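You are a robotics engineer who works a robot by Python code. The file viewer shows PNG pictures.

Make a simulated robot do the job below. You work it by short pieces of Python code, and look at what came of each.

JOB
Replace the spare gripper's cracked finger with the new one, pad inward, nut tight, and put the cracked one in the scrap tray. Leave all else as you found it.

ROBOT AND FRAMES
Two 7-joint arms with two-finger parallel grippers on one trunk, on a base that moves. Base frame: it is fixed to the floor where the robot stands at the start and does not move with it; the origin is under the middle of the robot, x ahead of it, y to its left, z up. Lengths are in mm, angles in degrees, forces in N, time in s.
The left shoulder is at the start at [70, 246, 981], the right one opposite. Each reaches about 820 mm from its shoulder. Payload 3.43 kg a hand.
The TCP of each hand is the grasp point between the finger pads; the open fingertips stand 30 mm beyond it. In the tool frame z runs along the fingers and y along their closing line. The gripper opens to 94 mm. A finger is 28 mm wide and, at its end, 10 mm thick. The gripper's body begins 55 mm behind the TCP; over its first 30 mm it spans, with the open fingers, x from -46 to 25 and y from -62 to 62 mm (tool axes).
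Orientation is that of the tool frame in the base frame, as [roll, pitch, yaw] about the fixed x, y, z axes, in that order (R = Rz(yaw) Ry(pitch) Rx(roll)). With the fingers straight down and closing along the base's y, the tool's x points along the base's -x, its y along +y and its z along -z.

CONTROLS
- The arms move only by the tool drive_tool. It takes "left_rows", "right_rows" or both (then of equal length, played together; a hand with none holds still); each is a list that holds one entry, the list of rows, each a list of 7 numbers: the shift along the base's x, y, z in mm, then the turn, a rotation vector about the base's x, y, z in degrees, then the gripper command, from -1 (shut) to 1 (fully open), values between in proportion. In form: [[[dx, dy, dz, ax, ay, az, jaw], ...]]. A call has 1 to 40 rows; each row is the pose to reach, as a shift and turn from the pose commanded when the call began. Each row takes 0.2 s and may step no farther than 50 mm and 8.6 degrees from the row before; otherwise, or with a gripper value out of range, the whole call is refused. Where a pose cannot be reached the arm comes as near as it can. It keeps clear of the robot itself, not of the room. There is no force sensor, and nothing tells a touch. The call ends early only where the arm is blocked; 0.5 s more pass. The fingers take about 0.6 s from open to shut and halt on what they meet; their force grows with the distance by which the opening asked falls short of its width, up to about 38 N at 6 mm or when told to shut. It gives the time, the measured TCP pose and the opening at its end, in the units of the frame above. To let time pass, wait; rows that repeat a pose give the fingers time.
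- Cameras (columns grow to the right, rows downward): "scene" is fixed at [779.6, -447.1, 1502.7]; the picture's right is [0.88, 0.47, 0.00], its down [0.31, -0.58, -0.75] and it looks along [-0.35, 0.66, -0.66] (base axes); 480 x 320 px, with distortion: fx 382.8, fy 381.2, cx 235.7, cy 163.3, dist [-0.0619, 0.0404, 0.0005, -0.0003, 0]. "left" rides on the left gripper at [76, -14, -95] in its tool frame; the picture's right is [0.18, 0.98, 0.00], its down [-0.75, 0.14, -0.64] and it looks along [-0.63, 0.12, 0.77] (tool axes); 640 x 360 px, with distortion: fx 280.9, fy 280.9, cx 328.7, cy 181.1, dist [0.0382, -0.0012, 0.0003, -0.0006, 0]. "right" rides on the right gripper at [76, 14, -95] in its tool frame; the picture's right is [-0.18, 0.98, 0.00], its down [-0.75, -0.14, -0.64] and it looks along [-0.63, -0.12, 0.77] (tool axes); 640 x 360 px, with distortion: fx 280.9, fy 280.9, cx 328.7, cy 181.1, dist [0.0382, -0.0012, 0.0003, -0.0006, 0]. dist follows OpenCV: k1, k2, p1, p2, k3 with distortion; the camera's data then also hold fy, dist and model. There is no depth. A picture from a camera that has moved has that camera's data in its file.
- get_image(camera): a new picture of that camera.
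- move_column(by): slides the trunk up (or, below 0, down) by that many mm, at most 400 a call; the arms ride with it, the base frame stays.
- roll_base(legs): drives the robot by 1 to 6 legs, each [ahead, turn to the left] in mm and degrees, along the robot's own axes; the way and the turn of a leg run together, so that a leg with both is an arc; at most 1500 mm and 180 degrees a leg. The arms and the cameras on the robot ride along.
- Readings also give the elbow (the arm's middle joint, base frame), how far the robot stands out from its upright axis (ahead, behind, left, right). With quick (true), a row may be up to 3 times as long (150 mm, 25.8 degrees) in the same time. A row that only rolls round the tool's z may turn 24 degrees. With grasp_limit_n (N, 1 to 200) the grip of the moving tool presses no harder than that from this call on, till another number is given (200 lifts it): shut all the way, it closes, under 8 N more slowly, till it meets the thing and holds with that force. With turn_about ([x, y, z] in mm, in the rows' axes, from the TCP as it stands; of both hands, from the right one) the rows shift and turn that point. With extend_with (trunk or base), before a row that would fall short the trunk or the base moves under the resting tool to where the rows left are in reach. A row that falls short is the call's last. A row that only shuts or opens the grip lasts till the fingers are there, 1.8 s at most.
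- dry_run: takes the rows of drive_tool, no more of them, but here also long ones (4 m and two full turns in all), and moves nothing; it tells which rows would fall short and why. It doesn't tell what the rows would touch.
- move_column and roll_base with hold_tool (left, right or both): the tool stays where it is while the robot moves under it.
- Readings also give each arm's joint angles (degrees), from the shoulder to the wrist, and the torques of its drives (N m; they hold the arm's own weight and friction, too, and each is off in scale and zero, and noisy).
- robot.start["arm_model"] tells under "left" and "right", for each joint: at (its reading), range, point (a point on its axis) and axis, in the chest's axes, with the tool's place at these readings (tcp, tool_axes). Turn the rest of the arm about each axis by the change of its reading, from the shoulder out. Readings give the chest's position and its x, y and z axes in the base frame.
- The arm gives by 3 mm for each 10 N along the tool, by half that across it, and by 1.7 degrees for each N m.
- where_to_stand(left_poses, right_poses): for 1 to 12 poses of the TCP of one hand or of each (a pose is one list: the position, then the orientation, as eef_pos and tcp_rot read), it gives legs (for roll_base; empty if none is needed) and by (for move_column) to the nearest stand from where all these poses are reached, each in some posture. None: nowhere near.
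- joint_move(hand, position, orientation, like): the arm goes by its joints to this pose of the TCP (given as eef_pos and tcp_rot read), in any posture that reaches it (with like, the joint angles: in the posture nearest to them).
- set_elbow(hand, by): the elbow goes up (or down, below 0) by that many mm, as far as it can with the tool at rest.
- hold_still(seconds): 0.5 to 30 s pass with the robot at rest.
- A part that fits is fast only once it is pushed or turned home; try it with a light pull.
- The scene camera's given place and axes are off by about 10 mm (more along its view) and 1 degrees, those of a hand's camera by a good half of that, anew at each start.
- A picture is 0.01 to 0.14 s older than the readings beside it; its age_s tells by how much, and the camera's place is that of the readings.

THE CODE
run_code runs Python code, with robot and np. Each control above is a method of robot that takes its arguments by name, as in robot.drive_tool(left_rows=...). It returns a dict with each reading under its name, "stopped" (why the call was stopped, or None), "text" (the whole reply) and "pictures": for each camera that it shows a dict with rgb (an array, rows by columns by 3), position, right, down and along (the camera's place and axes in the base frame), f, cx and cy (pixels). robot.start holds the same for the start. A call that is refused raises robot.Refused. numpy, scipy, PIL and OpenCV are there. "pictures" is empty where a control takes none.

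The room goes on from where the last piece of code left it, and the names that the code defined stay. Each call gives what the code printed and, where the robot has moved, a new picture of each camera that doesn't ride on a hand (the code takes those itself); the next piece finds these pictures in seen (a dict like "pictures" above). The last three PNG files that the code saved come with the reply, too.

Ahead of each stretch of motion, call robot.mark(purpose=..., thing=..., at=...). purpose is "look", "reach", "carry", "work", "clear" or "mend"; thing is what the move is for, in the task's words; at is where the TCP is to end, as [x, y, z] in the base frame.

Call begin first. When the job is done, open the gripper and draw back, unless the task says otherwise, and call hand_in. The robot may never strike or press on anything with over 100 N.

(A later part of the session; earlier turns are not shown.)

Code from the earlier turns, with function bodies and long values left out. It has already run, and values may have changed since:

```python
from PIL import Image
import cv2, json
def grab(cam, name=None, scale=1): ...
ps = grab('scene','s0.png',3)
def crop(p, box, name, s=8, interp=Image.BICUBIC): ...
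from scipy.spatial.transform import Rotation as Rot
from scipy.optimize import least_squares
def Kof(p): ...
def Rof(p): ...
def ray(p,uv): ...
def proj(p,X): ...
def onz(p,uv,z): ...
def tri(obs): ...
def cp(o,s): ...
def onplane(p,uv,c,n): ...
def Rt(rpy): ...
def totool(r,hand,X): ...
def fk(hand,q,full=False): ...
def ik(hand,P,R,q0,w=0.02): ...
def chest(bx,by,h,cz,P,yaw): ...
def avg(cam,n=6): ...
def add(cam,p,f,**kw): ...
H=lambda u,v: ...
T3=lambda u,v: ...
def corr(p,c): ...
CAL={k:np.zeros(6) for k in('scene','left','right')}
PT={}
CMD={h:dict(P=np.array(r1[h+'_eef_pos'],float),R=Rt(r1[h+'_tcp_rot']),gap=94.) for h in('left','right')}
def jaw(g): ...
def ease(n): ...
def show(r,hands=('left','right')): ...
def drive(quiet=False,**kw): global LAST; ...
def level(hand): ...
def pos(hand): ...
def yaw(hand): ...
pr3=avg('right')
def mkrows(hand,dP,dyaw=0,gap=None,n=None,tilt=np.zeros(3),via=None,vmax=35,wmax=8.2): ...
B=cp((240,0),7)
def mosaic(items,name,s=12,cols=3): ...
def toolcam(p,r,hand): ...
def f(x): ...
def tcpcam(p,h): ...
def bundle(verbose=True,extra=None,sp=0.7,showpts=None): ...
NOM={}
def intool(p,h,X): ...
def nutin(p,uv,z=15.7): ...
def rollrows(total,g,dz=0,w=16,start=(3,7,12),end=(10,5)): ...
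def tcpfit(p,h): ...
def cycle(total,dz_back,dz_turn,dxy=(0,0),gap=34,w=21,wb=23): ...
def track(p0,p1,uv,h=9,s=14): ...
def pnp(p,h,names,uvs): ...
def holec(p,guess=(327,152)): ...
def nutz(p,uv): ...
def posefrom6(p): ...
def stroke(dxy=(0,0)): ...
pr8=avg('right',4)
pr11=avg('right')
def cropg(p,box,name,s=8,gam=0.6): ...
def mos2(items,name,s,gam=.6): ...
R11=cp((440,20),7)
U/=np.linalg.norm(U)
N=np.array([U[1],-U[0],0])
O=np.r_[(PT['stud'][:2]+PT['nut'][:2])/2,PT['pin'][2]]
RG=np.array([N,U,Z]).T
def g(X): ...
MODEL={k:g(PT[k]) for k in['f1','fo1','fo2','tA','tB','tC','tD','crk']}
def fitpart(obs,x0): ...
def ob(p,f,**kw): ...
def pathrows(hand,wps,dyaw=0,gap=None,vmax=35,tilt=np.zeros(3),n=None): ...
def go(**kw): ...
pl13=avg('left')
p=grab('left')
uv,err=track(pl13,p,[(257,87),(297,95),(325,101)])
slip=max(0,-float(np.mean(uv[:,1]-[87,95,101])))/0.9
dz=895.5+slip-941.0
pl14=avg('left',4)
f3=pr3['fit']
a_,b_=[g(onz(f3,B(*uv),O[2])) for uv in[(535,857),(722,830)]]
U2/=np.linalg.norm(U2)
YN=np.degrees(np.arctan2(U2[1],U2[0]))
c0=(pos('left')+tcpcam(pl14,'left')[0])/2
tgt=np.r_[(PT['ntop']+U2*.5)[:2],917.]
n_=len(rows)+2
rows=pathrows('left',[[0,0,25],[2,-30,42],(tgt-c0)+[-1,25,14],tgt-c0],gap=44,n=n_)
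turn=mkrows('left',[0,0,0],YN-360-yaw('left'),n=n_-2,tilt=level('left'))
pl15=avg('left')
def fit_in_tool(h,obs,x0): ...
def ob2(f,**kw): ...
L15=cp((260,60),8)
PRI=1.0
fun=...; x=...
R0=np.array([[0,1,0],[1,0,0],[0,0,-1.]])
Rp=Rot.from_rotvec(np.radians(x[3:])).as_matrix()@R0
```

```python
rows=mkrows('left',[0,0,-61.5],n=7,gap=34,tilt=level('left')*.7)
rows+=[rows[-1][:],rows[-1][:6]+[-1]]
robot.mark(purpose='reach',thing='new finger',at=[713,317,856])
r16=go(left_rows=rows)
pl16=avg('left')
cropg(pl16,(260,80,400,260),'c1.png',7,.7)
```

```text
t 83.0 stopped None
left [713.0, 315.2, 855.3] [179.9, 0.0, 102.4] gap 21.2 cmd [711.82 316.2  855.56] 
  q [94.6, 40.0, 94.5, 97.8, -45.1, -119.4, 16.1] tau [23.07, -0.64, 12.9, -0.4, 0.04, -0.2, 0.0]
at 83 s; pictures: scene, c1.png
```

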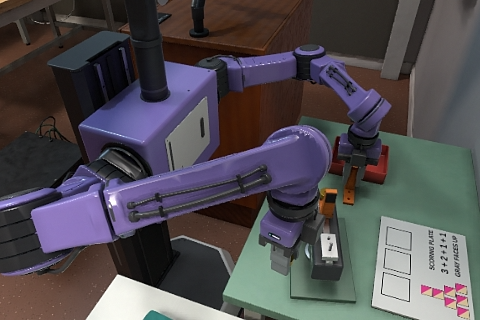

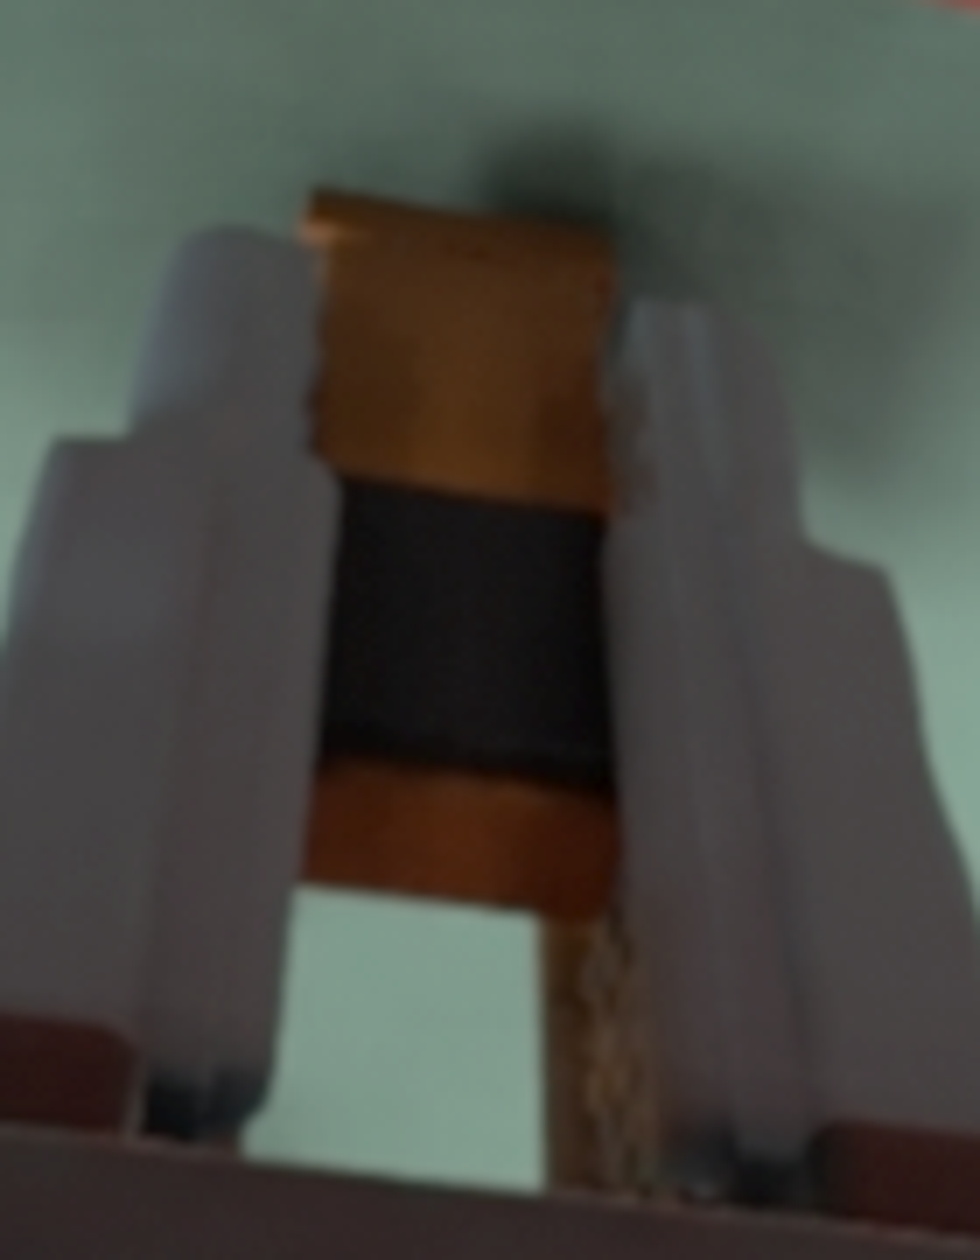

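```python
def G2W(n,u,z): return np.r_[(O+N*n+U*u)[:2],z]
c0=(pos('left')+tcpcam(pl16,'left')[0])/2;g0=g(c0);print(g0)
YG=np.degrees(np.arctan2(U[1],U[0]))
wp=[G2W(g0[0],g0[1],880),G2W(75,262,965),G2W(42,200,1036),G2W(12,135,1055),G2W(0,72,1053),G2W(0,47,1028),G2W(0,45.5,998)]
rows=pathrows('left',[w-c0 for w in wp],dyaw=YG-yaw('left'),vmax=28)
boxes=[((-11,79,900),(11,98,983.6)),((-13,118,900),(13,145,935.6)),((-26,-24,800),(26,156,914)),((-3,-3,900),(3,3,932))]
pts=np.array([[x_,y_,55.8] for x_ in np.linspace(-60,4.5,14) for y_ in(-12.5,0,12.5)]+[[x_,y_,30] for x_ in(-14,14) for y_ in(-21,0,21)])
def clear(rows,c0,y0):
    A_=np.array([[0]*7]+rows);out=[]
    for a,b in zip(A_[:-1],A_[1:]):
        m=1e9
        for s in np.linspace(0,1,5):
            r_=a+(b-a)*s;W=c0+r_[:3]+pts@Rt([180,0,y0+r_[5]]).T;Gp=(W-O)@RG;Gp[:,2]+=O[2]
            for lo,hi in boxes:m=min(m,np.linalg.norm(np.maximum(0,np.maximum(np.array(lo)-Gp,Gp-np.array(hi))),axis=1).min())
        out.append(round(m))
    return out
cl=clear(rows,c0,yaw('left'));print(cl)
if min(cl)>=8:
    robot.mark(purpose='carry',thing='new finger onto the stud',at=G2W(0,45.5,969.6).tolist())
    r17=go(left_rows=rows)
    pl17=avg('left');pr17=avg('right');ps17=avg('scene')
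    cropg(pl17,(230,0,420,260),'c1.png',5,.7)
    crop(pr17,(440,20,640,170),'c2.png',7)
    crop(ps17,(295,170,375,270),'c3.png',10)
```

```text
[ 90.7  286.21 -64.14]
[84, 84, 81, 73, 62, 49, 44, 41, 40, 25, 13, 13, 15, 14, 11, 19, 16, 10]
t 87.2 stopped None
left [719.0, 59.9, 998.6] [180.0, 0.0, 112.3] gap 21.2 cmd [719.61  59.09 997.59] 
  q [117.3, -11.3, 87.5, 48.5, -19.4, -127.0, 34.2] tau [22.9, 4.07, 8.55, -3.95, 0.0, -0.15, -0.11]
at 87 s; pictures: scene, c1.png, c2.png, c3.png
```

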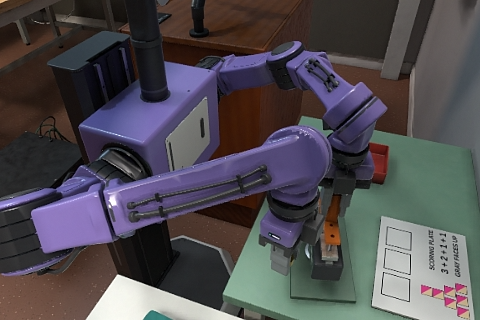

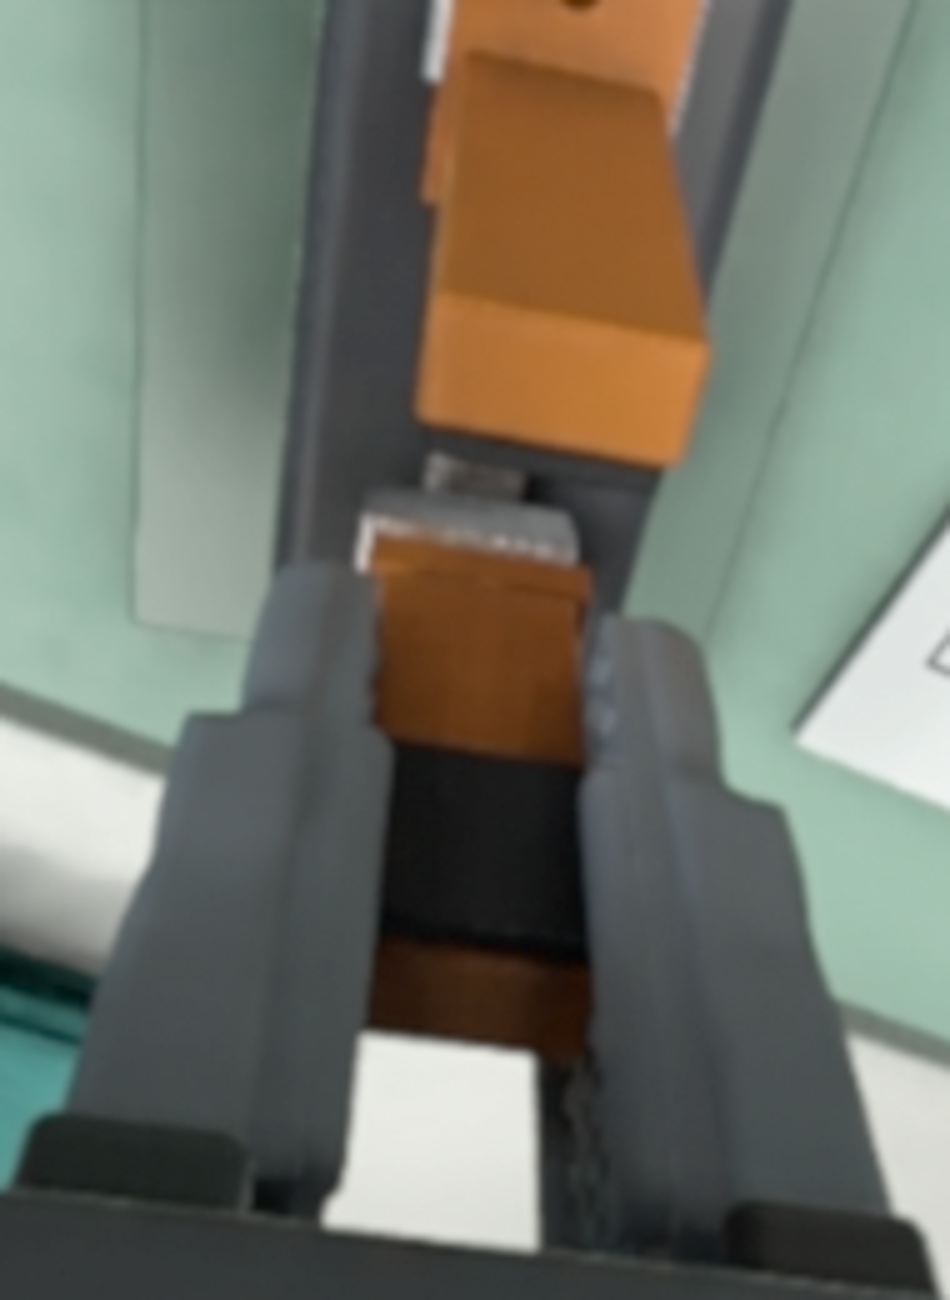

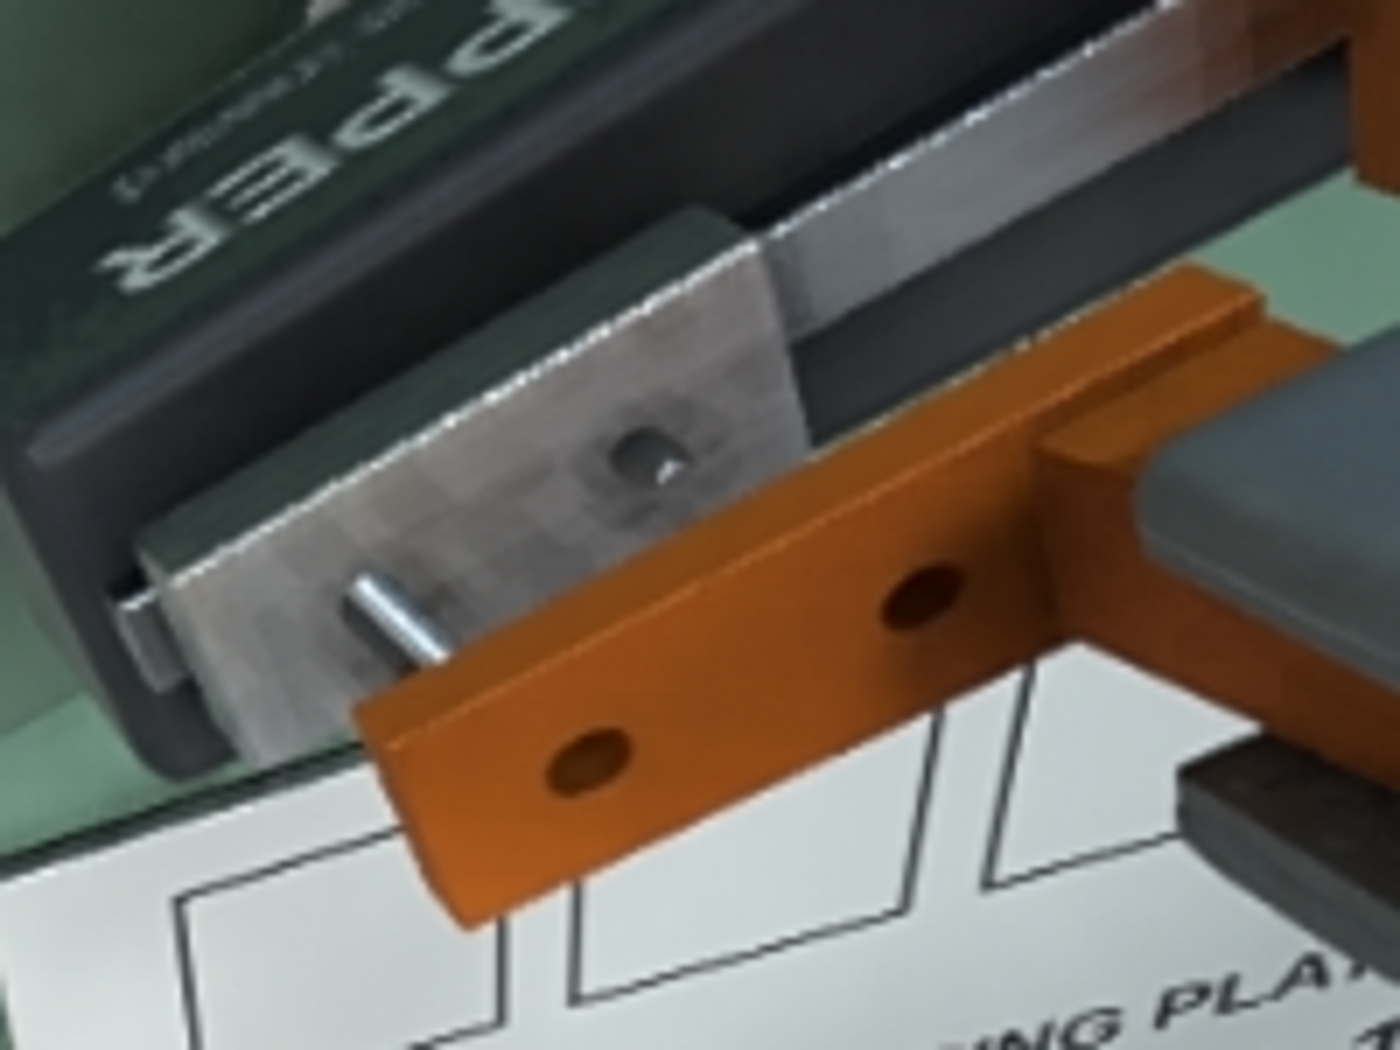

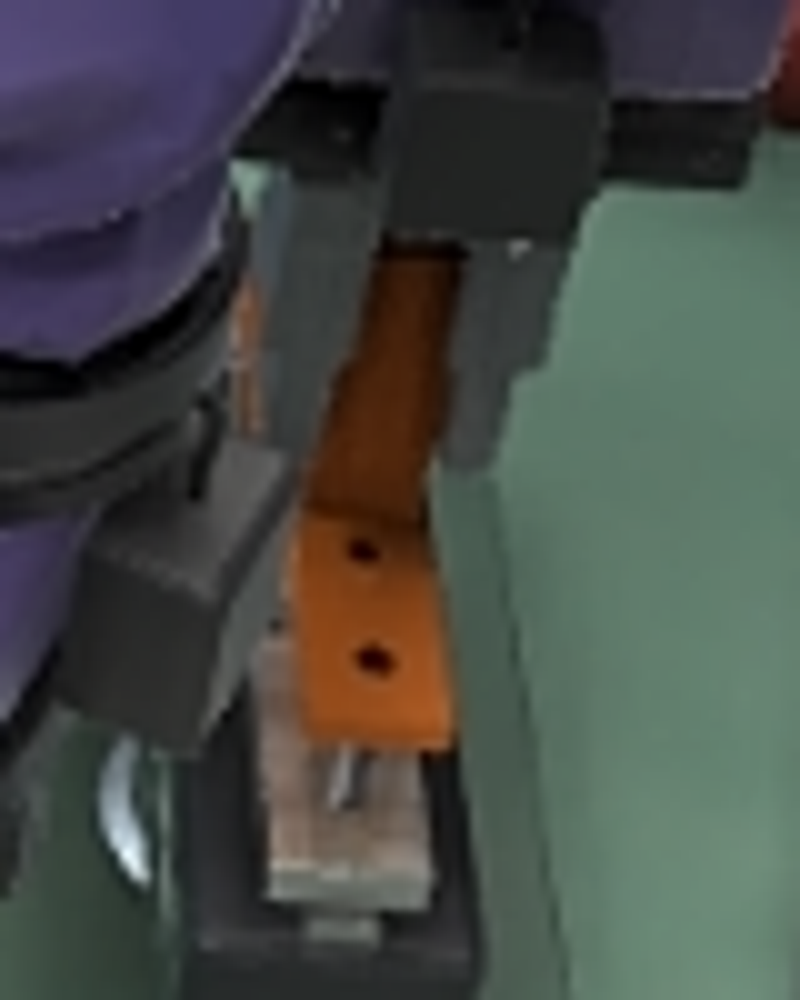

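```python
stat=[R11(696,208),R11(133,545),R11(954,657),R11(986,893),R11(120,275),H(758,68),R11(760,247)]
uv,err=track(pr11,pr17,stat,h=5);print((uv-stat).round(2).tolist())
sh=np.median(uv-np.array(stat),0);print(sh)
L17=cp((230,0),5);S17=cp((295,170),10)
print(pnp(pl17,'left',['t2B','t2D','t2A','pNL'],np.array([L17(437,290),L17(675,467),L17(416,416),L17(135,622)])));print(g(tcpfit(pl17,'left')[0]))
pr17['fit']=pr11['fit'];ps17['fit']=ps['fit']
Rs=lambda u,v:tuple(np.array(R11(u,v))-sh)
obsR=ob(pr17,Rs,hout=(589,762),hin=(923,596),fo1=(467,933),fo2=(387,752),f1=(1187,262))
obsL=ob(pl17,L17,f1=(378,535),f1p=(590,568));obsS=ob(ps17,S17,hout=(376,660),hin=(363,551))
MODEL.update(f1=g(PT['f1']),fo1=g(PT['fo1']),fo2=g(PT['fo2']));MODEL['f1p']=MODEL['f1']*[-1,1,1]+[-.6,0,0]
def fitpart2(obs,x0,pri=1.5):
    def f(x):
        R=RG@Rot.from_rotvec(np.radians(x[3:])).as_matrix();P=O+RG@x[:3]
        return np.r_[np.concatenate([proj(p['fit'],P+R@MODEL[k])[0]-uv for p,k,uv in obs]),x[3:5]*pri]
    s=least_squares(f,x0,loss='soft_l1',f_scale=.7);return s.x,s.fun
for o_ in(obsR,obsR+obsL,obsR+obsS,obsR+obsL+obsS):
    x,fun=fitpart2(o_,[0,0,28,0,0,0]);print(x,np.abs(fun).max())
print(fun)
print('seated ref, right cam only',fitpart2(ob(pr11,R11,hout=(408,631),hin=(686,479),fo1=(309,789),fo2=(234,621),f1=(912,184)),np.zeros(6))[0])
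```

```text
[[95.66, -46.57], [-0.23, -0.26], [18.51, 28.45], [12.48, -3.66], [-0.31, -0.3], [-0.19, -0.35], [48.37, -27.96]]
[12.48 -0.35]
((array([719.75,  58.39, 997.58]), array([179.97,  -0.09, 112.22])), np.float64(0.9169631411382966))
[-0.43 45.82 77.46]
[-6.18 -4.45 31.26  0.08  0.   -0.38] 0.9770522456963135
[ 1.88 -0.81 22.93  0.31  0.07  1.13] 4.267977175811893
[-5.46 -4.13 30.61  0.14  0.01 -0.24] 2.767731521626672
[ 1.5  -0.78 23.45  0.18  0.06  0.77] 4.602354988912225
[ 2.47 -0.91 -0.12 -0.28  4.33 -1.06  4.6  -0.38 -1.3   1.6  -0.23  0.76 -0.06  1.1   0.32  3.81  0.19  3.71  0.27  0.09]
seated ref, right cam only [ 0.33  0.2  -0.56  0.09  0.03 -0.33]
at 87 s; pictures: none, as the robot has not moved
```

```python
sh=np.array([-0.24,-0.3])
obsR=ob(pr17,Rs,hout=(589,762),hin=(923,596),fo1=(467,933),fo2=(387,752),f1=(1187,262))
for o_ in(obsR,obsR+obsL,obsR+obsS,obsR+obsL+obsS):
    x,fun=fitpart2(o_,[0,0,28,0,0,0]);print(x,np.abs(fun).max())
print(fun)
```

```text
[ 0.9   2.57 28.78  0.05 -0.06  0.46] 0.8960641735243371
[ 0.82  2.49 28.9   0.06 -0.02  0.53] 0.9417267688627362
[ 0.4   2.38 29.36 -0.02 -0.09  0.36] 0.7569921955816881
[ 0.68  2.48 29.06  0.   -0.03  0.46] 1.055218253654175
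[-0.57 -0.18 -0.83 -0.25  0.12  0.44  0.78  0.21  0.48 -0.09 -1.06 -0.49  0.72  0.4   0.18  0.45  0.13  0.46  0.01 -0.05]
at 87 s; pictures: none, as the robot has not moved
```

```python
d=-U*2.4-N*0.1+[0,0,-8]
r18=go(left_rows=mkrows('left',d,dyaw=-0.6,n=4))
pl18=avg('left');pr18=avg('right');ps18=avg('scene')
def trk(p0,p1,uv0,guess,h=5):
    o,st_,err=cv2.calcOpticalFlowPyrLK(p0['rgb'],p1['rgb'],np.array(uv0,np.float32).reshape(-1,1,2),np.array(guess,np.float32).reshape(-1,1,2),winSize=(2*h+1,2*h+1),maxLevel=0,criteria=(3,60,.001),flags=cv2.OPTFLOW_USE_INITIAL_FLOW)
    return o.reshape(-1,2)
def partpts(x,names): return O+RG@x[:3]+np.array([MODEL[k] for k in names])@(RG@Rot.from_rotvec(np.radians(x[3:])).as_matrix()).T
stat2=[R11(133,545),R11(120,275),H(758,68),R11(696,208),H(932,297),H(938,356)]
def measure(pr_,ps_,xg):
    s_=np.median(trk(pr11,pr_,stat2,stat2)-stat2,0)
    nm=['hout','hin','fo1','f1'];uv0=np.array([R11(589,762),R11(923,596),R11(467,933),R11(1187,262)])
    uv=trk(pr17,pr_,uv0,proj(pr11['fit'],partpts(xg,nm))+s_);o_=[(pr11,k,u-s_) for k,u in zip(nm,uv)]
    uvs=trk(ps17,ps_,[S17(376,660),S17(363,551)],proj(ps['fit'],partpts(xg,nm[:2])),h=3);o_+=[(ps,k,u) for k,u in zip(nm,uvs)]
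    x,fun=fitpart2(o_,xg);print('shift',s_,'part',x,'res',fun[:-2].round(1));return x
x18=measure(pr18,ps18,np.array([.2,.1,21,0,0,-.1]))
stat3=[L17(437,290),L17(675,467),L17(416,416),L17(135,622)]
crop(pr18,(440,20,640,170),'c2.png',7);cropg(pl18,(230,0,420,260),'c1.png',5,.7)
```

```text
t 88.4 stopped None
left [720.3, 57.2, 989.8] [180.0, 0.0, 111.7] gap 21.2 cmd [720.43  56.83 989.59] 
  q [116.6, -11.6, 87.2, 48.5, -20.4, -125.9, 33.2] tau [23.42, 3.78, 8.27, -3.87, -0.09, -0.15, -0.14]
shift [-0.13 -0.2 ] part [-0.68  0.13 22.74  0.17  0.03 -5.15] res [ 0.9 -0.4  1.1  2.4 -1.7  0.  -1.5 -0.6 -0.2 -0.2  0.8 -0.3]
at 88 s; pictures: scene, c2.png, c1.png
```

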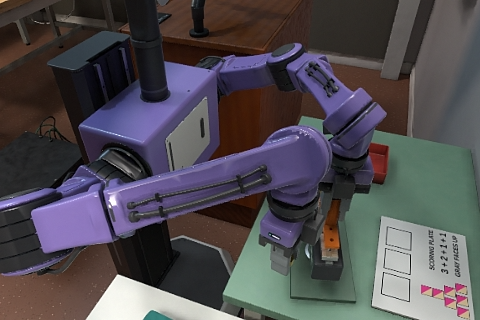

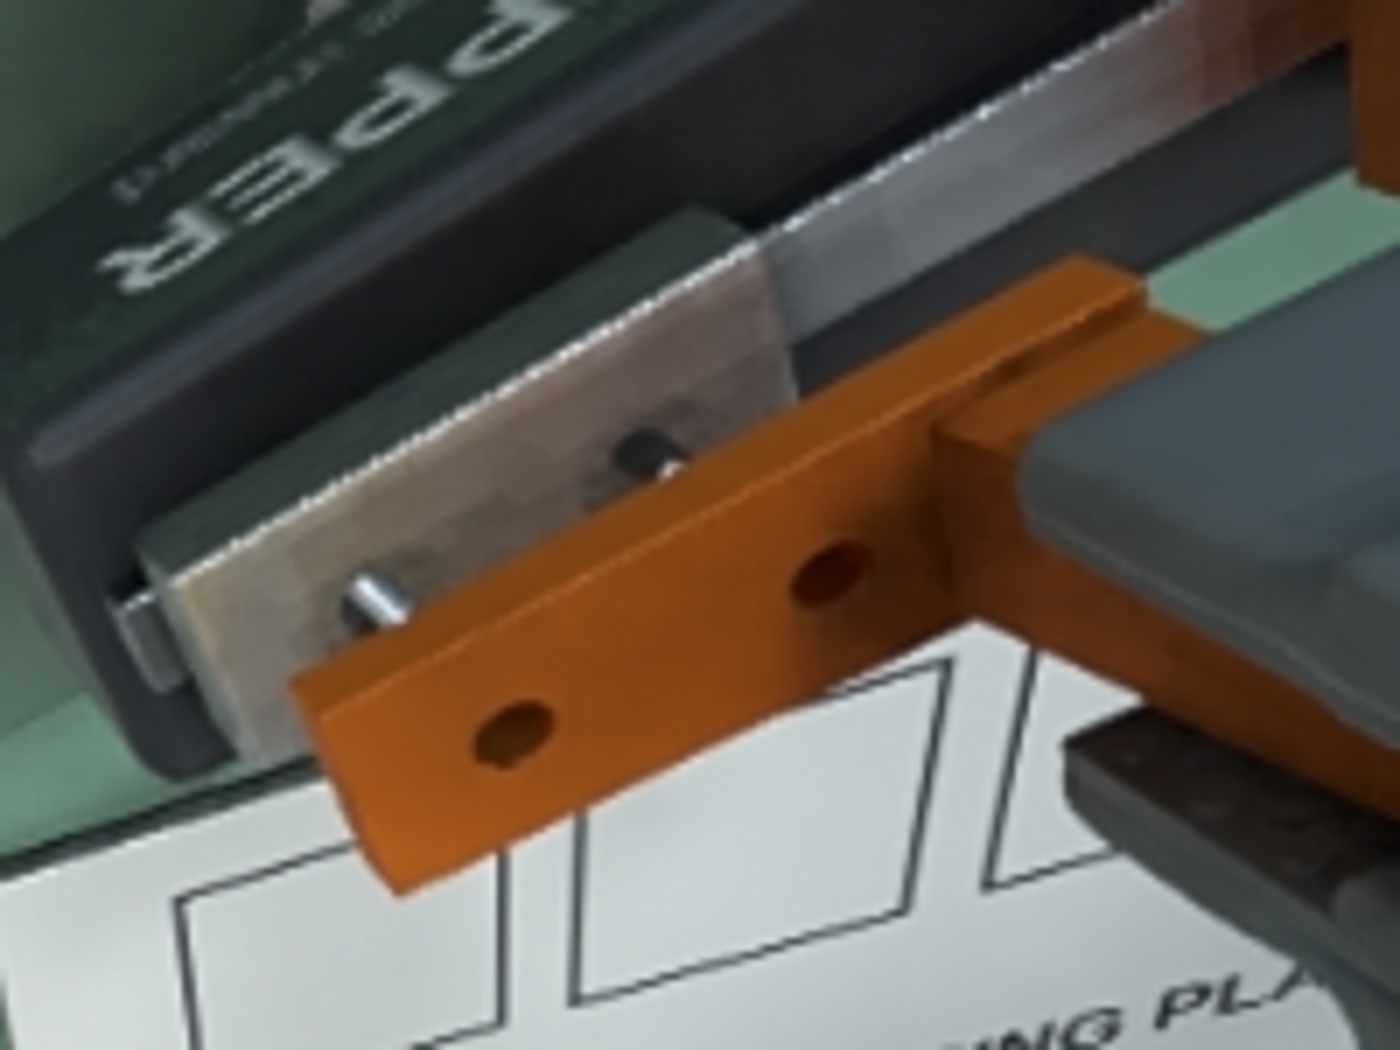

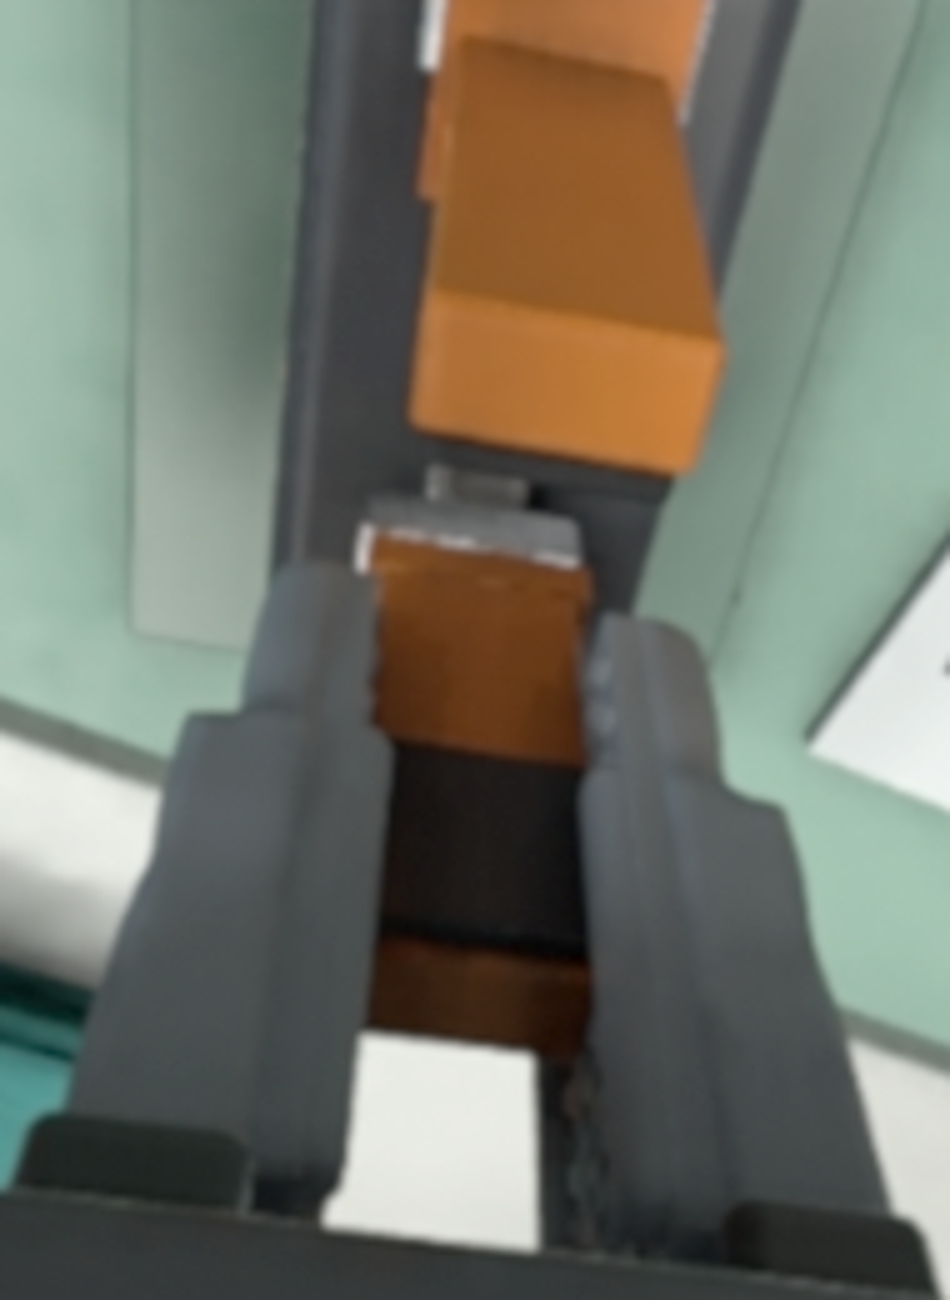

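```python
sh=np.array([-0.13,-0.2]);pr18['fit']=pr11['fit']
obsR=ob(pr18,Rs,hout=(513,734),hin=(830,576),fo1=(400,897),fo2=(320,718),f1=(1078,254))
print(pnp(pl18,'left',['t2B','t2D','t2A','pNL'],np.array([L17(432,286),L17(690,478),L17(410,423),L17(131,634)])));print(g(tcpfit(pl18,'left')[0]))
obsL=ob(pl18,L17,f1=(378,535),f1p=(590,568))
uvs=trk(ps17,ps18,[S17(376,660),S17(363,551)],proj(ps['fit'],partpts(np.array([.2,.1,21,0,0,0]),['hout','hin'])),h=2);obsS=[(ps,k,u) for k,u in zip(['hout','hin'],uvs)]
for o_ in(obsR,obsR+obsL,obsR+obsS,obsR+obsL+obsS):
    x,fun=fitpart2(o_,[0,0,21,0,0,0]);print(x,np.abs(fun).max())
```

```text
((array([721.12,  55.69, 988.2 ]), array([-179.84,   -0.19,  111.7 ])), np.float64(1.0134888414848433))
[-0.19 42.8  68.09]
[ 0.56  0.11 20.71  0.06 -0.08 -0.32] 0.9193177086795004
[ 0.58  0.08 20.72  0.11  0.   -0.03] 1.375274730215608
[ 0.12 -0.05 21.25 -0.   -0.1  -0.4 ] 0.8528668718673202
[ 0.43  0.07 20.88  0.05 -0.01 -0.13] 1.2607456002666027
at 88 s; pictures: none, as the robot has not moved
```

```python
r19=go(left_rows=mkrows('left',[0,0,-10],n=5))
pr19=avg('right',4)
crop(pr19,(440,20,640,170),'c2.png',7)
```

```text
t 89.8 stopped None
left [720.4, 55.5, 981.0] [179.9, 0.0, 111.8] gap 21.2 cmd [720.43  56.83 979.59] 
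  q [116.0, -10.9, 86.6, 50.5, -21.9, -123.9, 32.9] tau [23.76, 3.82, 9.14, -3.01, 0.16, 0.13, -0.11]
at 90 s; pictures: scene, c2.png
```

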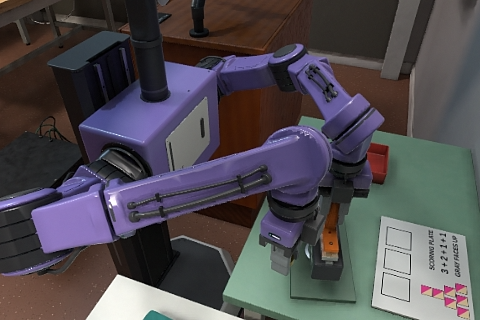

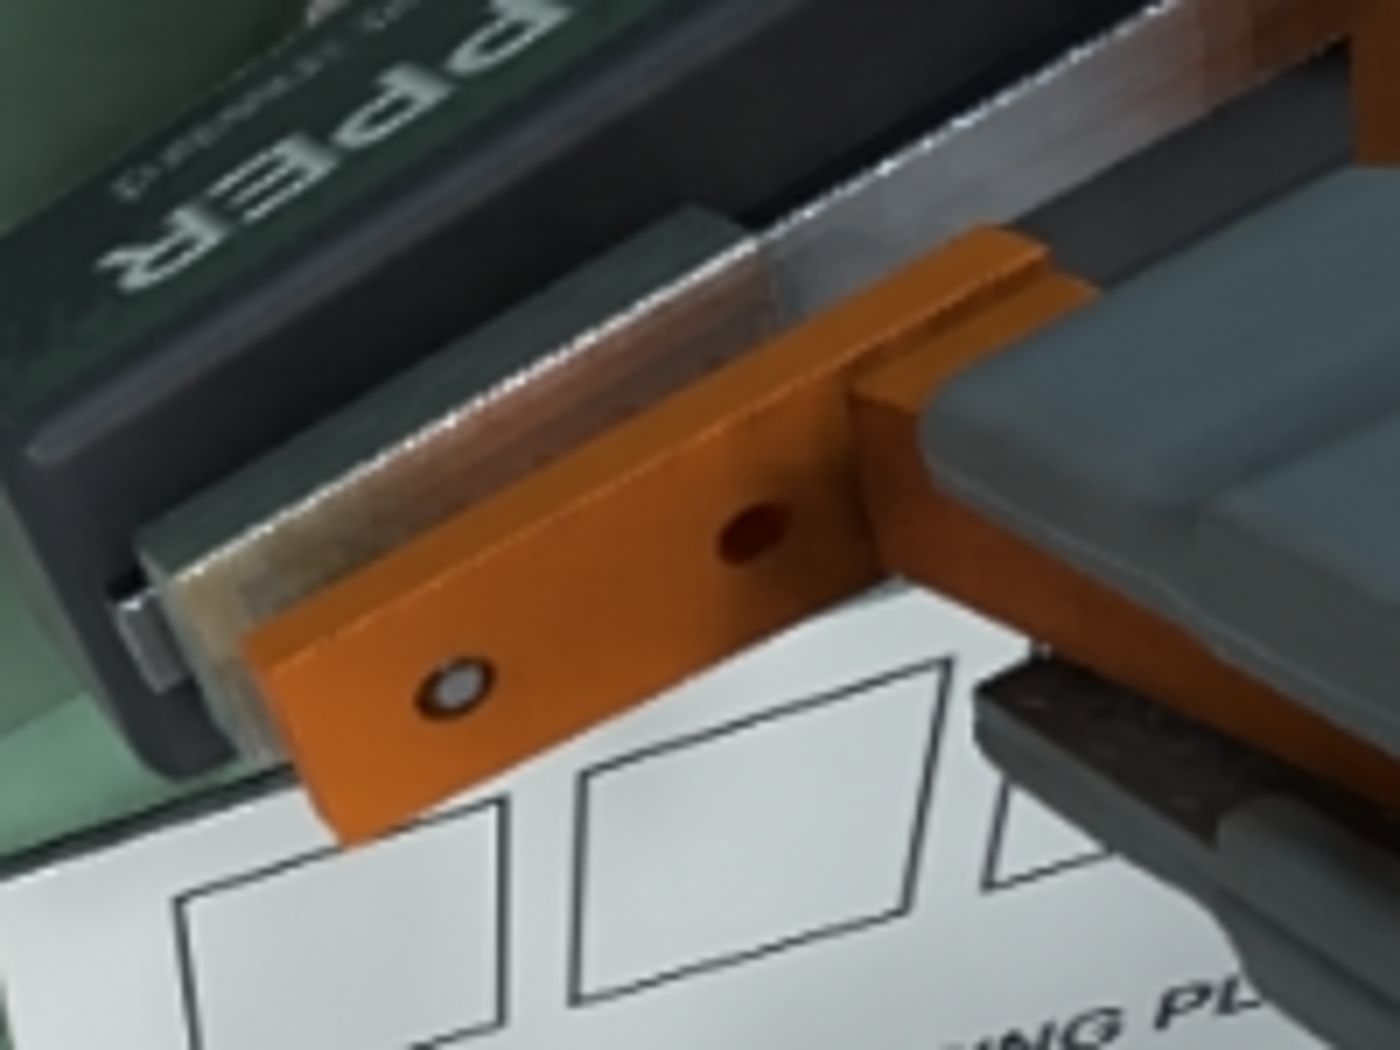

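```python
robot.mark(purpose='work',thing='new finger (press home on stud and pin)',at=G2W(0,43,968).tolist())
r20=go(left_rows=mkrows('left',[0,0,-13.5],n=6))
pr20=avg('right',4)
crop(pr20,(440,20,640,170),'c2.png',7)
mosaic([(pr11,(455,35,595,140)),(pr20,(455,35,595,140))],'c1.png',6,cols=2)
```

```text
t 91.1 stopped None
left [720.5, 56.2, 968.3] [179.9, 0.0, 111.8] gap 21.2 cmd [720.43  56.83 966.09] 
  q [115.0, -9.9, 86.0, 52.8, -23.7, -121.4, 32.2] tau [21.5, 2.74, 9.03, -1.5, 0.38, 0.17, -0.12]
at 91 s; pictures: scene, c2.png, c1.png
```

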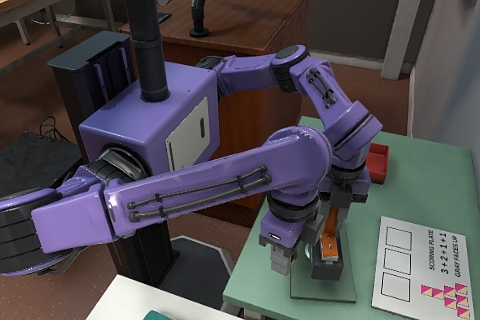

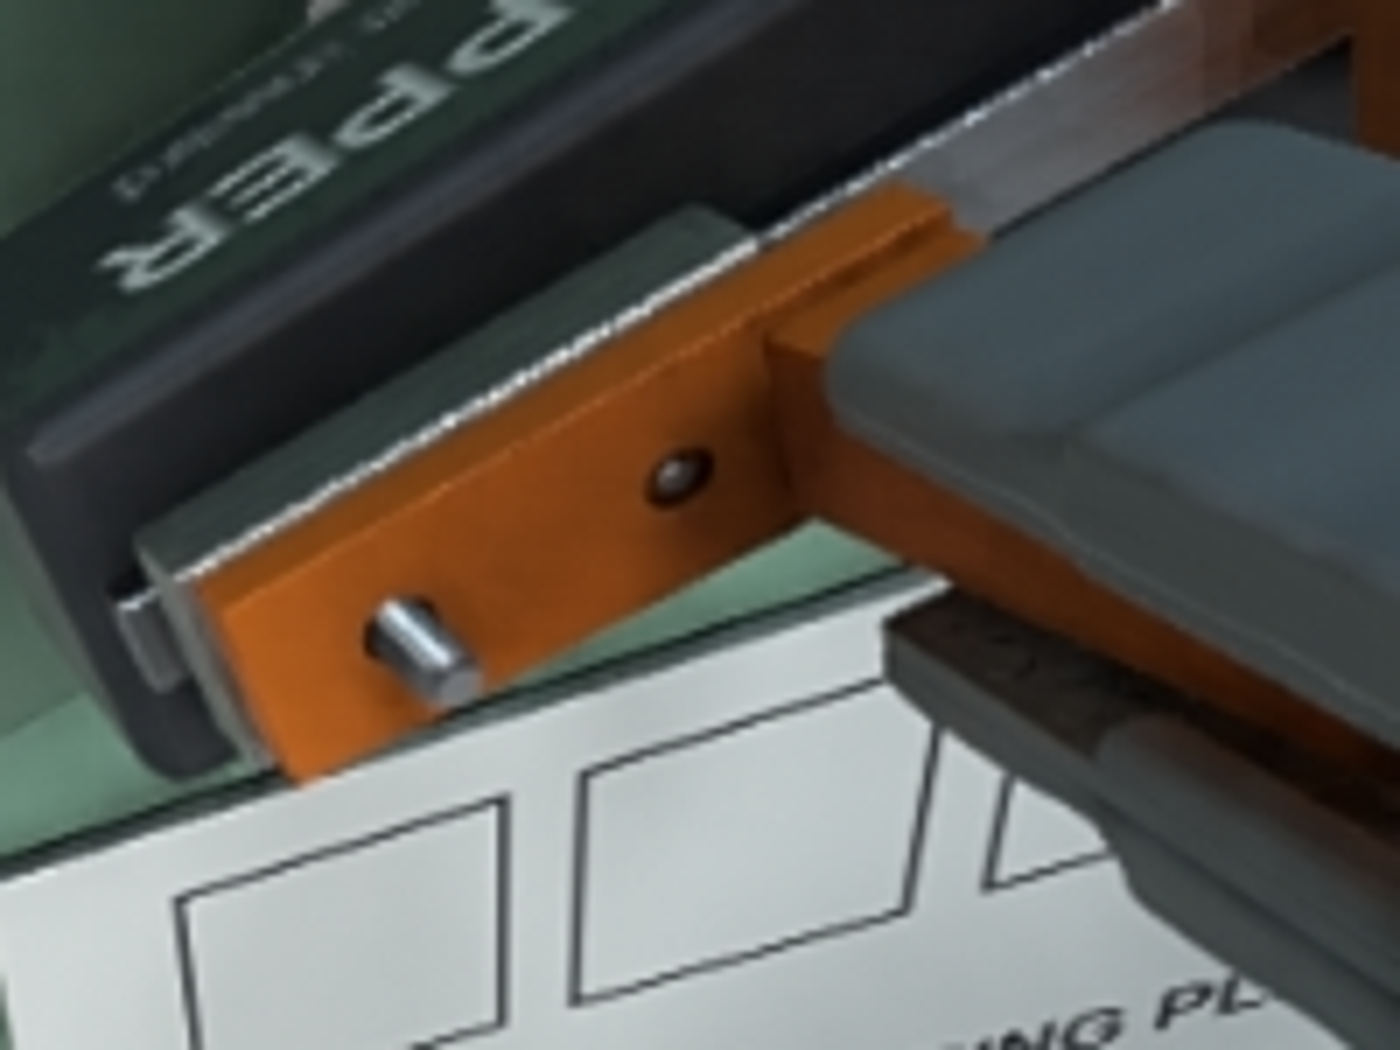

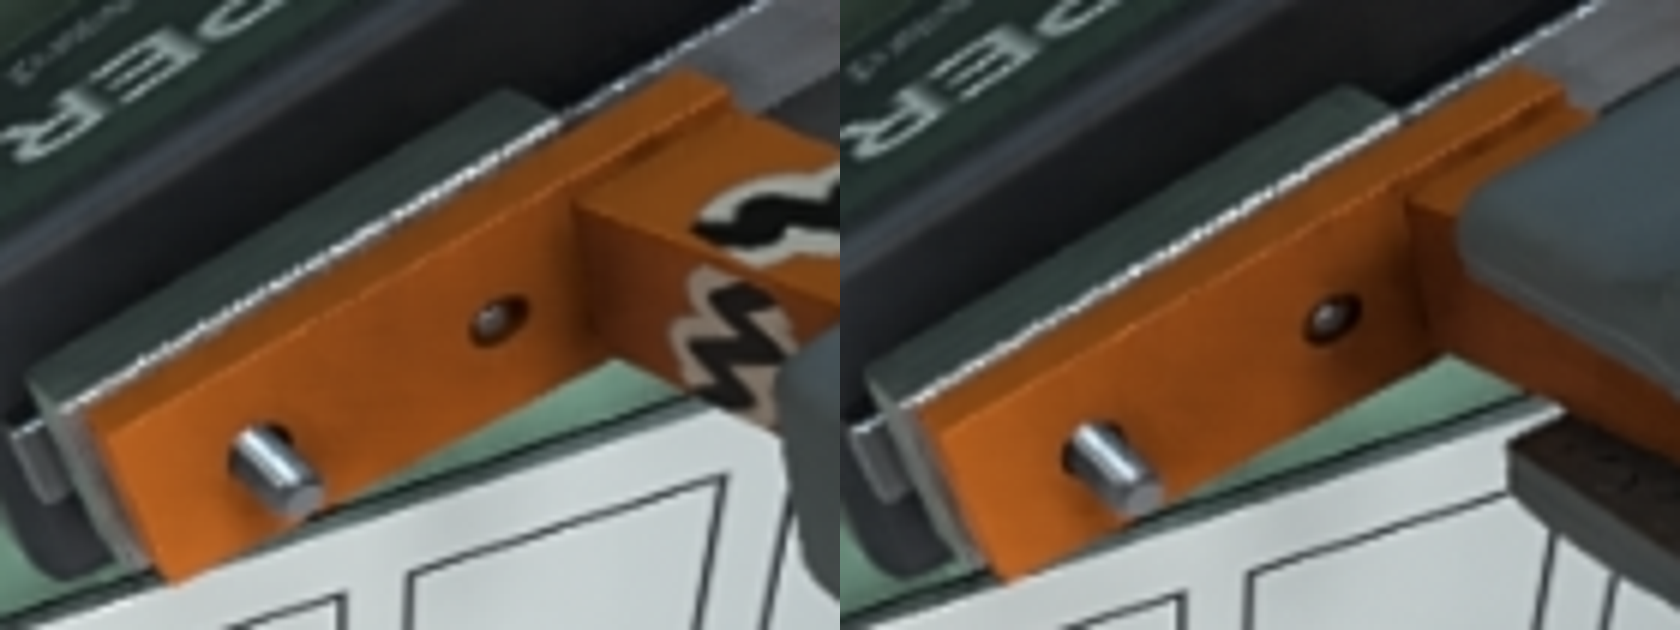

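```python
c0=CMD['left']['P'].copy();lpark=np.array([650,260,1070.])
ll=[[0,0,0,0,0,0,jaw(46)]];CMD['left']['gap']=46
ll+=pathrows('left',[[0,0,30],[0,0,58],G2W(-8,85,1048)-c0,lpark-c0],vmax=32)
robot.mark(purpose='clear',thing='new finger',at=lpark.tolist())
k=6
pr20['fit']=pr11['fit'];cur=tcpfit(pr20,'right')[0];print(cur,pos('right'))
rt=np.r_[O[:2],975.]
rr=pathrows('right',[(rt-cur)*[.55,.55,.25],(rt-cur)*[.96,.96,.65],rt-cur],dyaw=-1.0,tilt=level('right'),n=10)
rr=[[0,0,0,0,0,0,-1]]*k+[r_[:6]+[-1] for r_ in rr]
while len(ll)<len(rr): ll.append(ll[-1][:])
while len(rr)<len(ll): rr.append(rr[-1][:])
print([round(np.linalg.norm((c0+a[:3])[:2]-(cur+b[:3])[:2])) for a,b in zip(np.array(ll),np.array(rr))])
r21=go(left_rows=ll,right_rows=rr)
pr21=avg('right');pl21=avg('left');print(holec(pr21),holec(pr8))
Image.fromarray(pr21['rgb']).resize((1280,720),Image.LANCZOS).save('r4.png')
Image.fromarray(pl21['rgb']).resize((1280,720),Image.LANCZOS).save('l4.png')
mosaic([(pr8,(280,60,400,190)),(pr21,(280,60,400,190))],'c1.png',7,cols=2)
```

```text
[ 688.15  -99.35 1016.12] [ 688.7  -99.9 1015.5]
[159, 159, 159, 159, 172, 195, 219, 237, 251, 265, 279, 282, 274, 263, 259, 259]
t 95.0 stopped None
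left [652.8, 259.2, 1071.5] [179.8, 0.0, 112.0] gap 46.2 cmd [ 650.  260. 1070.] 
  q [128.5, 29.2, 87.9, 87.6, -4.9, -136.5, 41.2] tau [20.52, -0.12, 10.45, -4.5, -0.03, -0.14, -0.09]
right [739.0, 15.8, 973.3] [-180.0, -0.2, 175.2] gap 24.7 cmd [738.55  16.22 974.91] 
  q [136.4, 32.3, 58.0, 89.4, 93.8, 107.1, -158.9] tau [19.23, -0.74, 5.86, -3.31, 0.03, -0.17, 0.16]
[326.69 153.31] [326.69 153.25]
at 95 s; pictures: scene, r4.png, l4.png, c1.png
```

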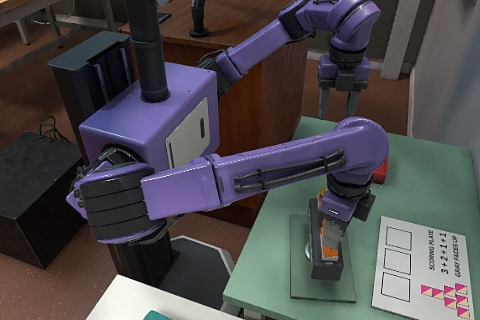

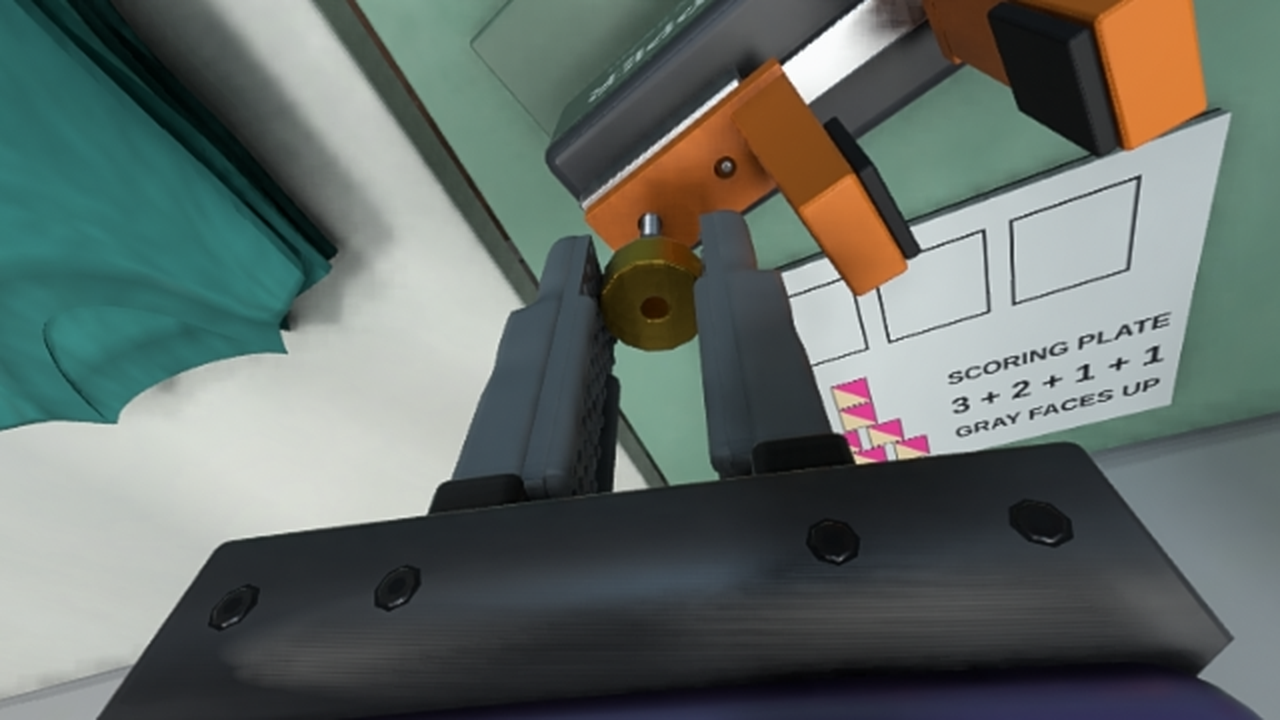

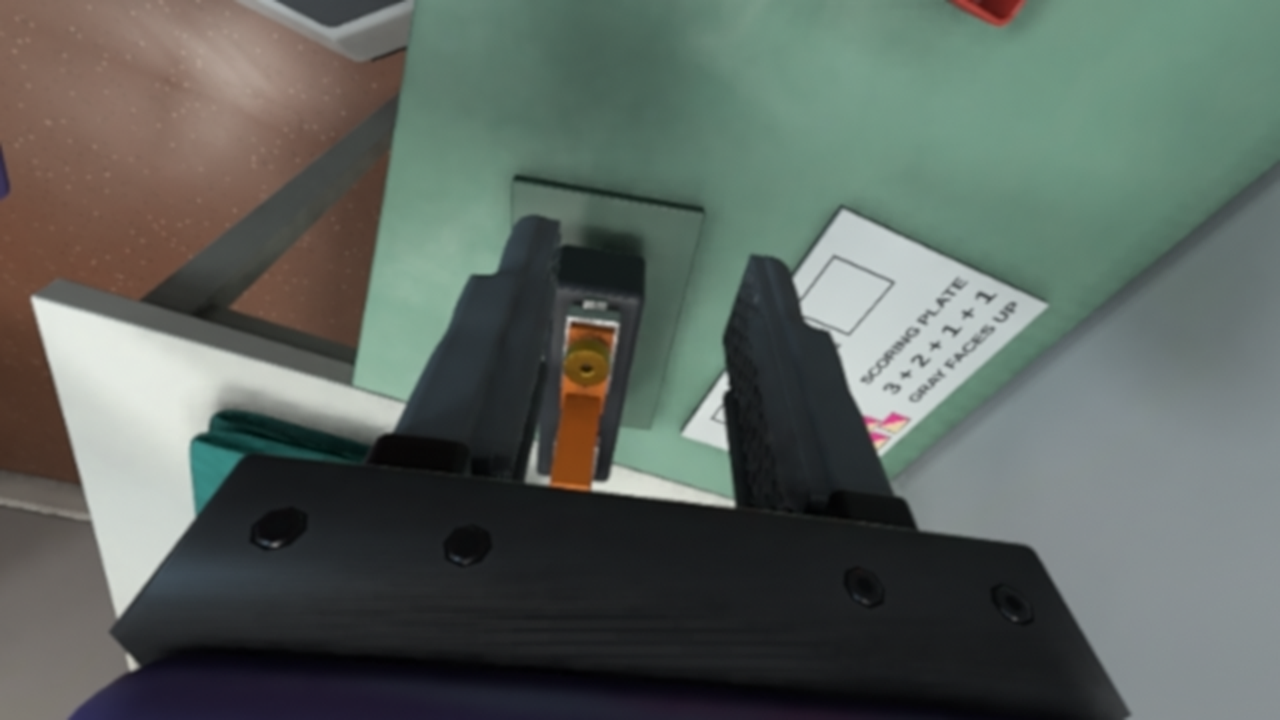

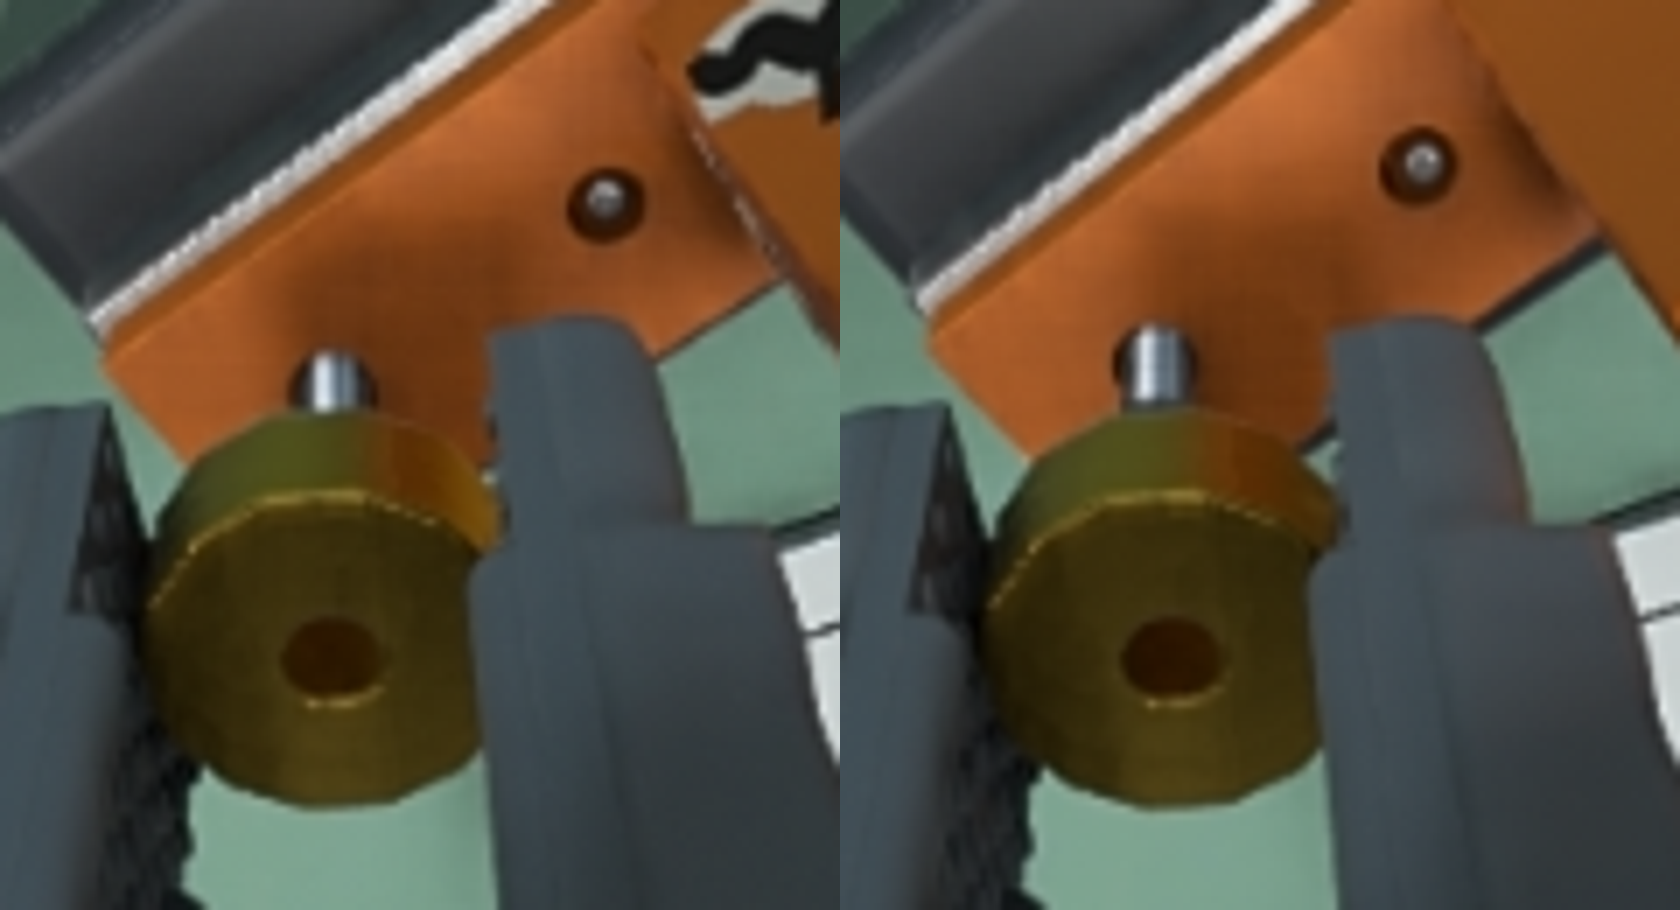

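```python
crop(pr21,(380,0,640,160),'c1.png',6)
crop(pr8,(380,0,640,160),'c2.png',6)
```

```text
at 95 s; pictures: c1.png, c2.png
```

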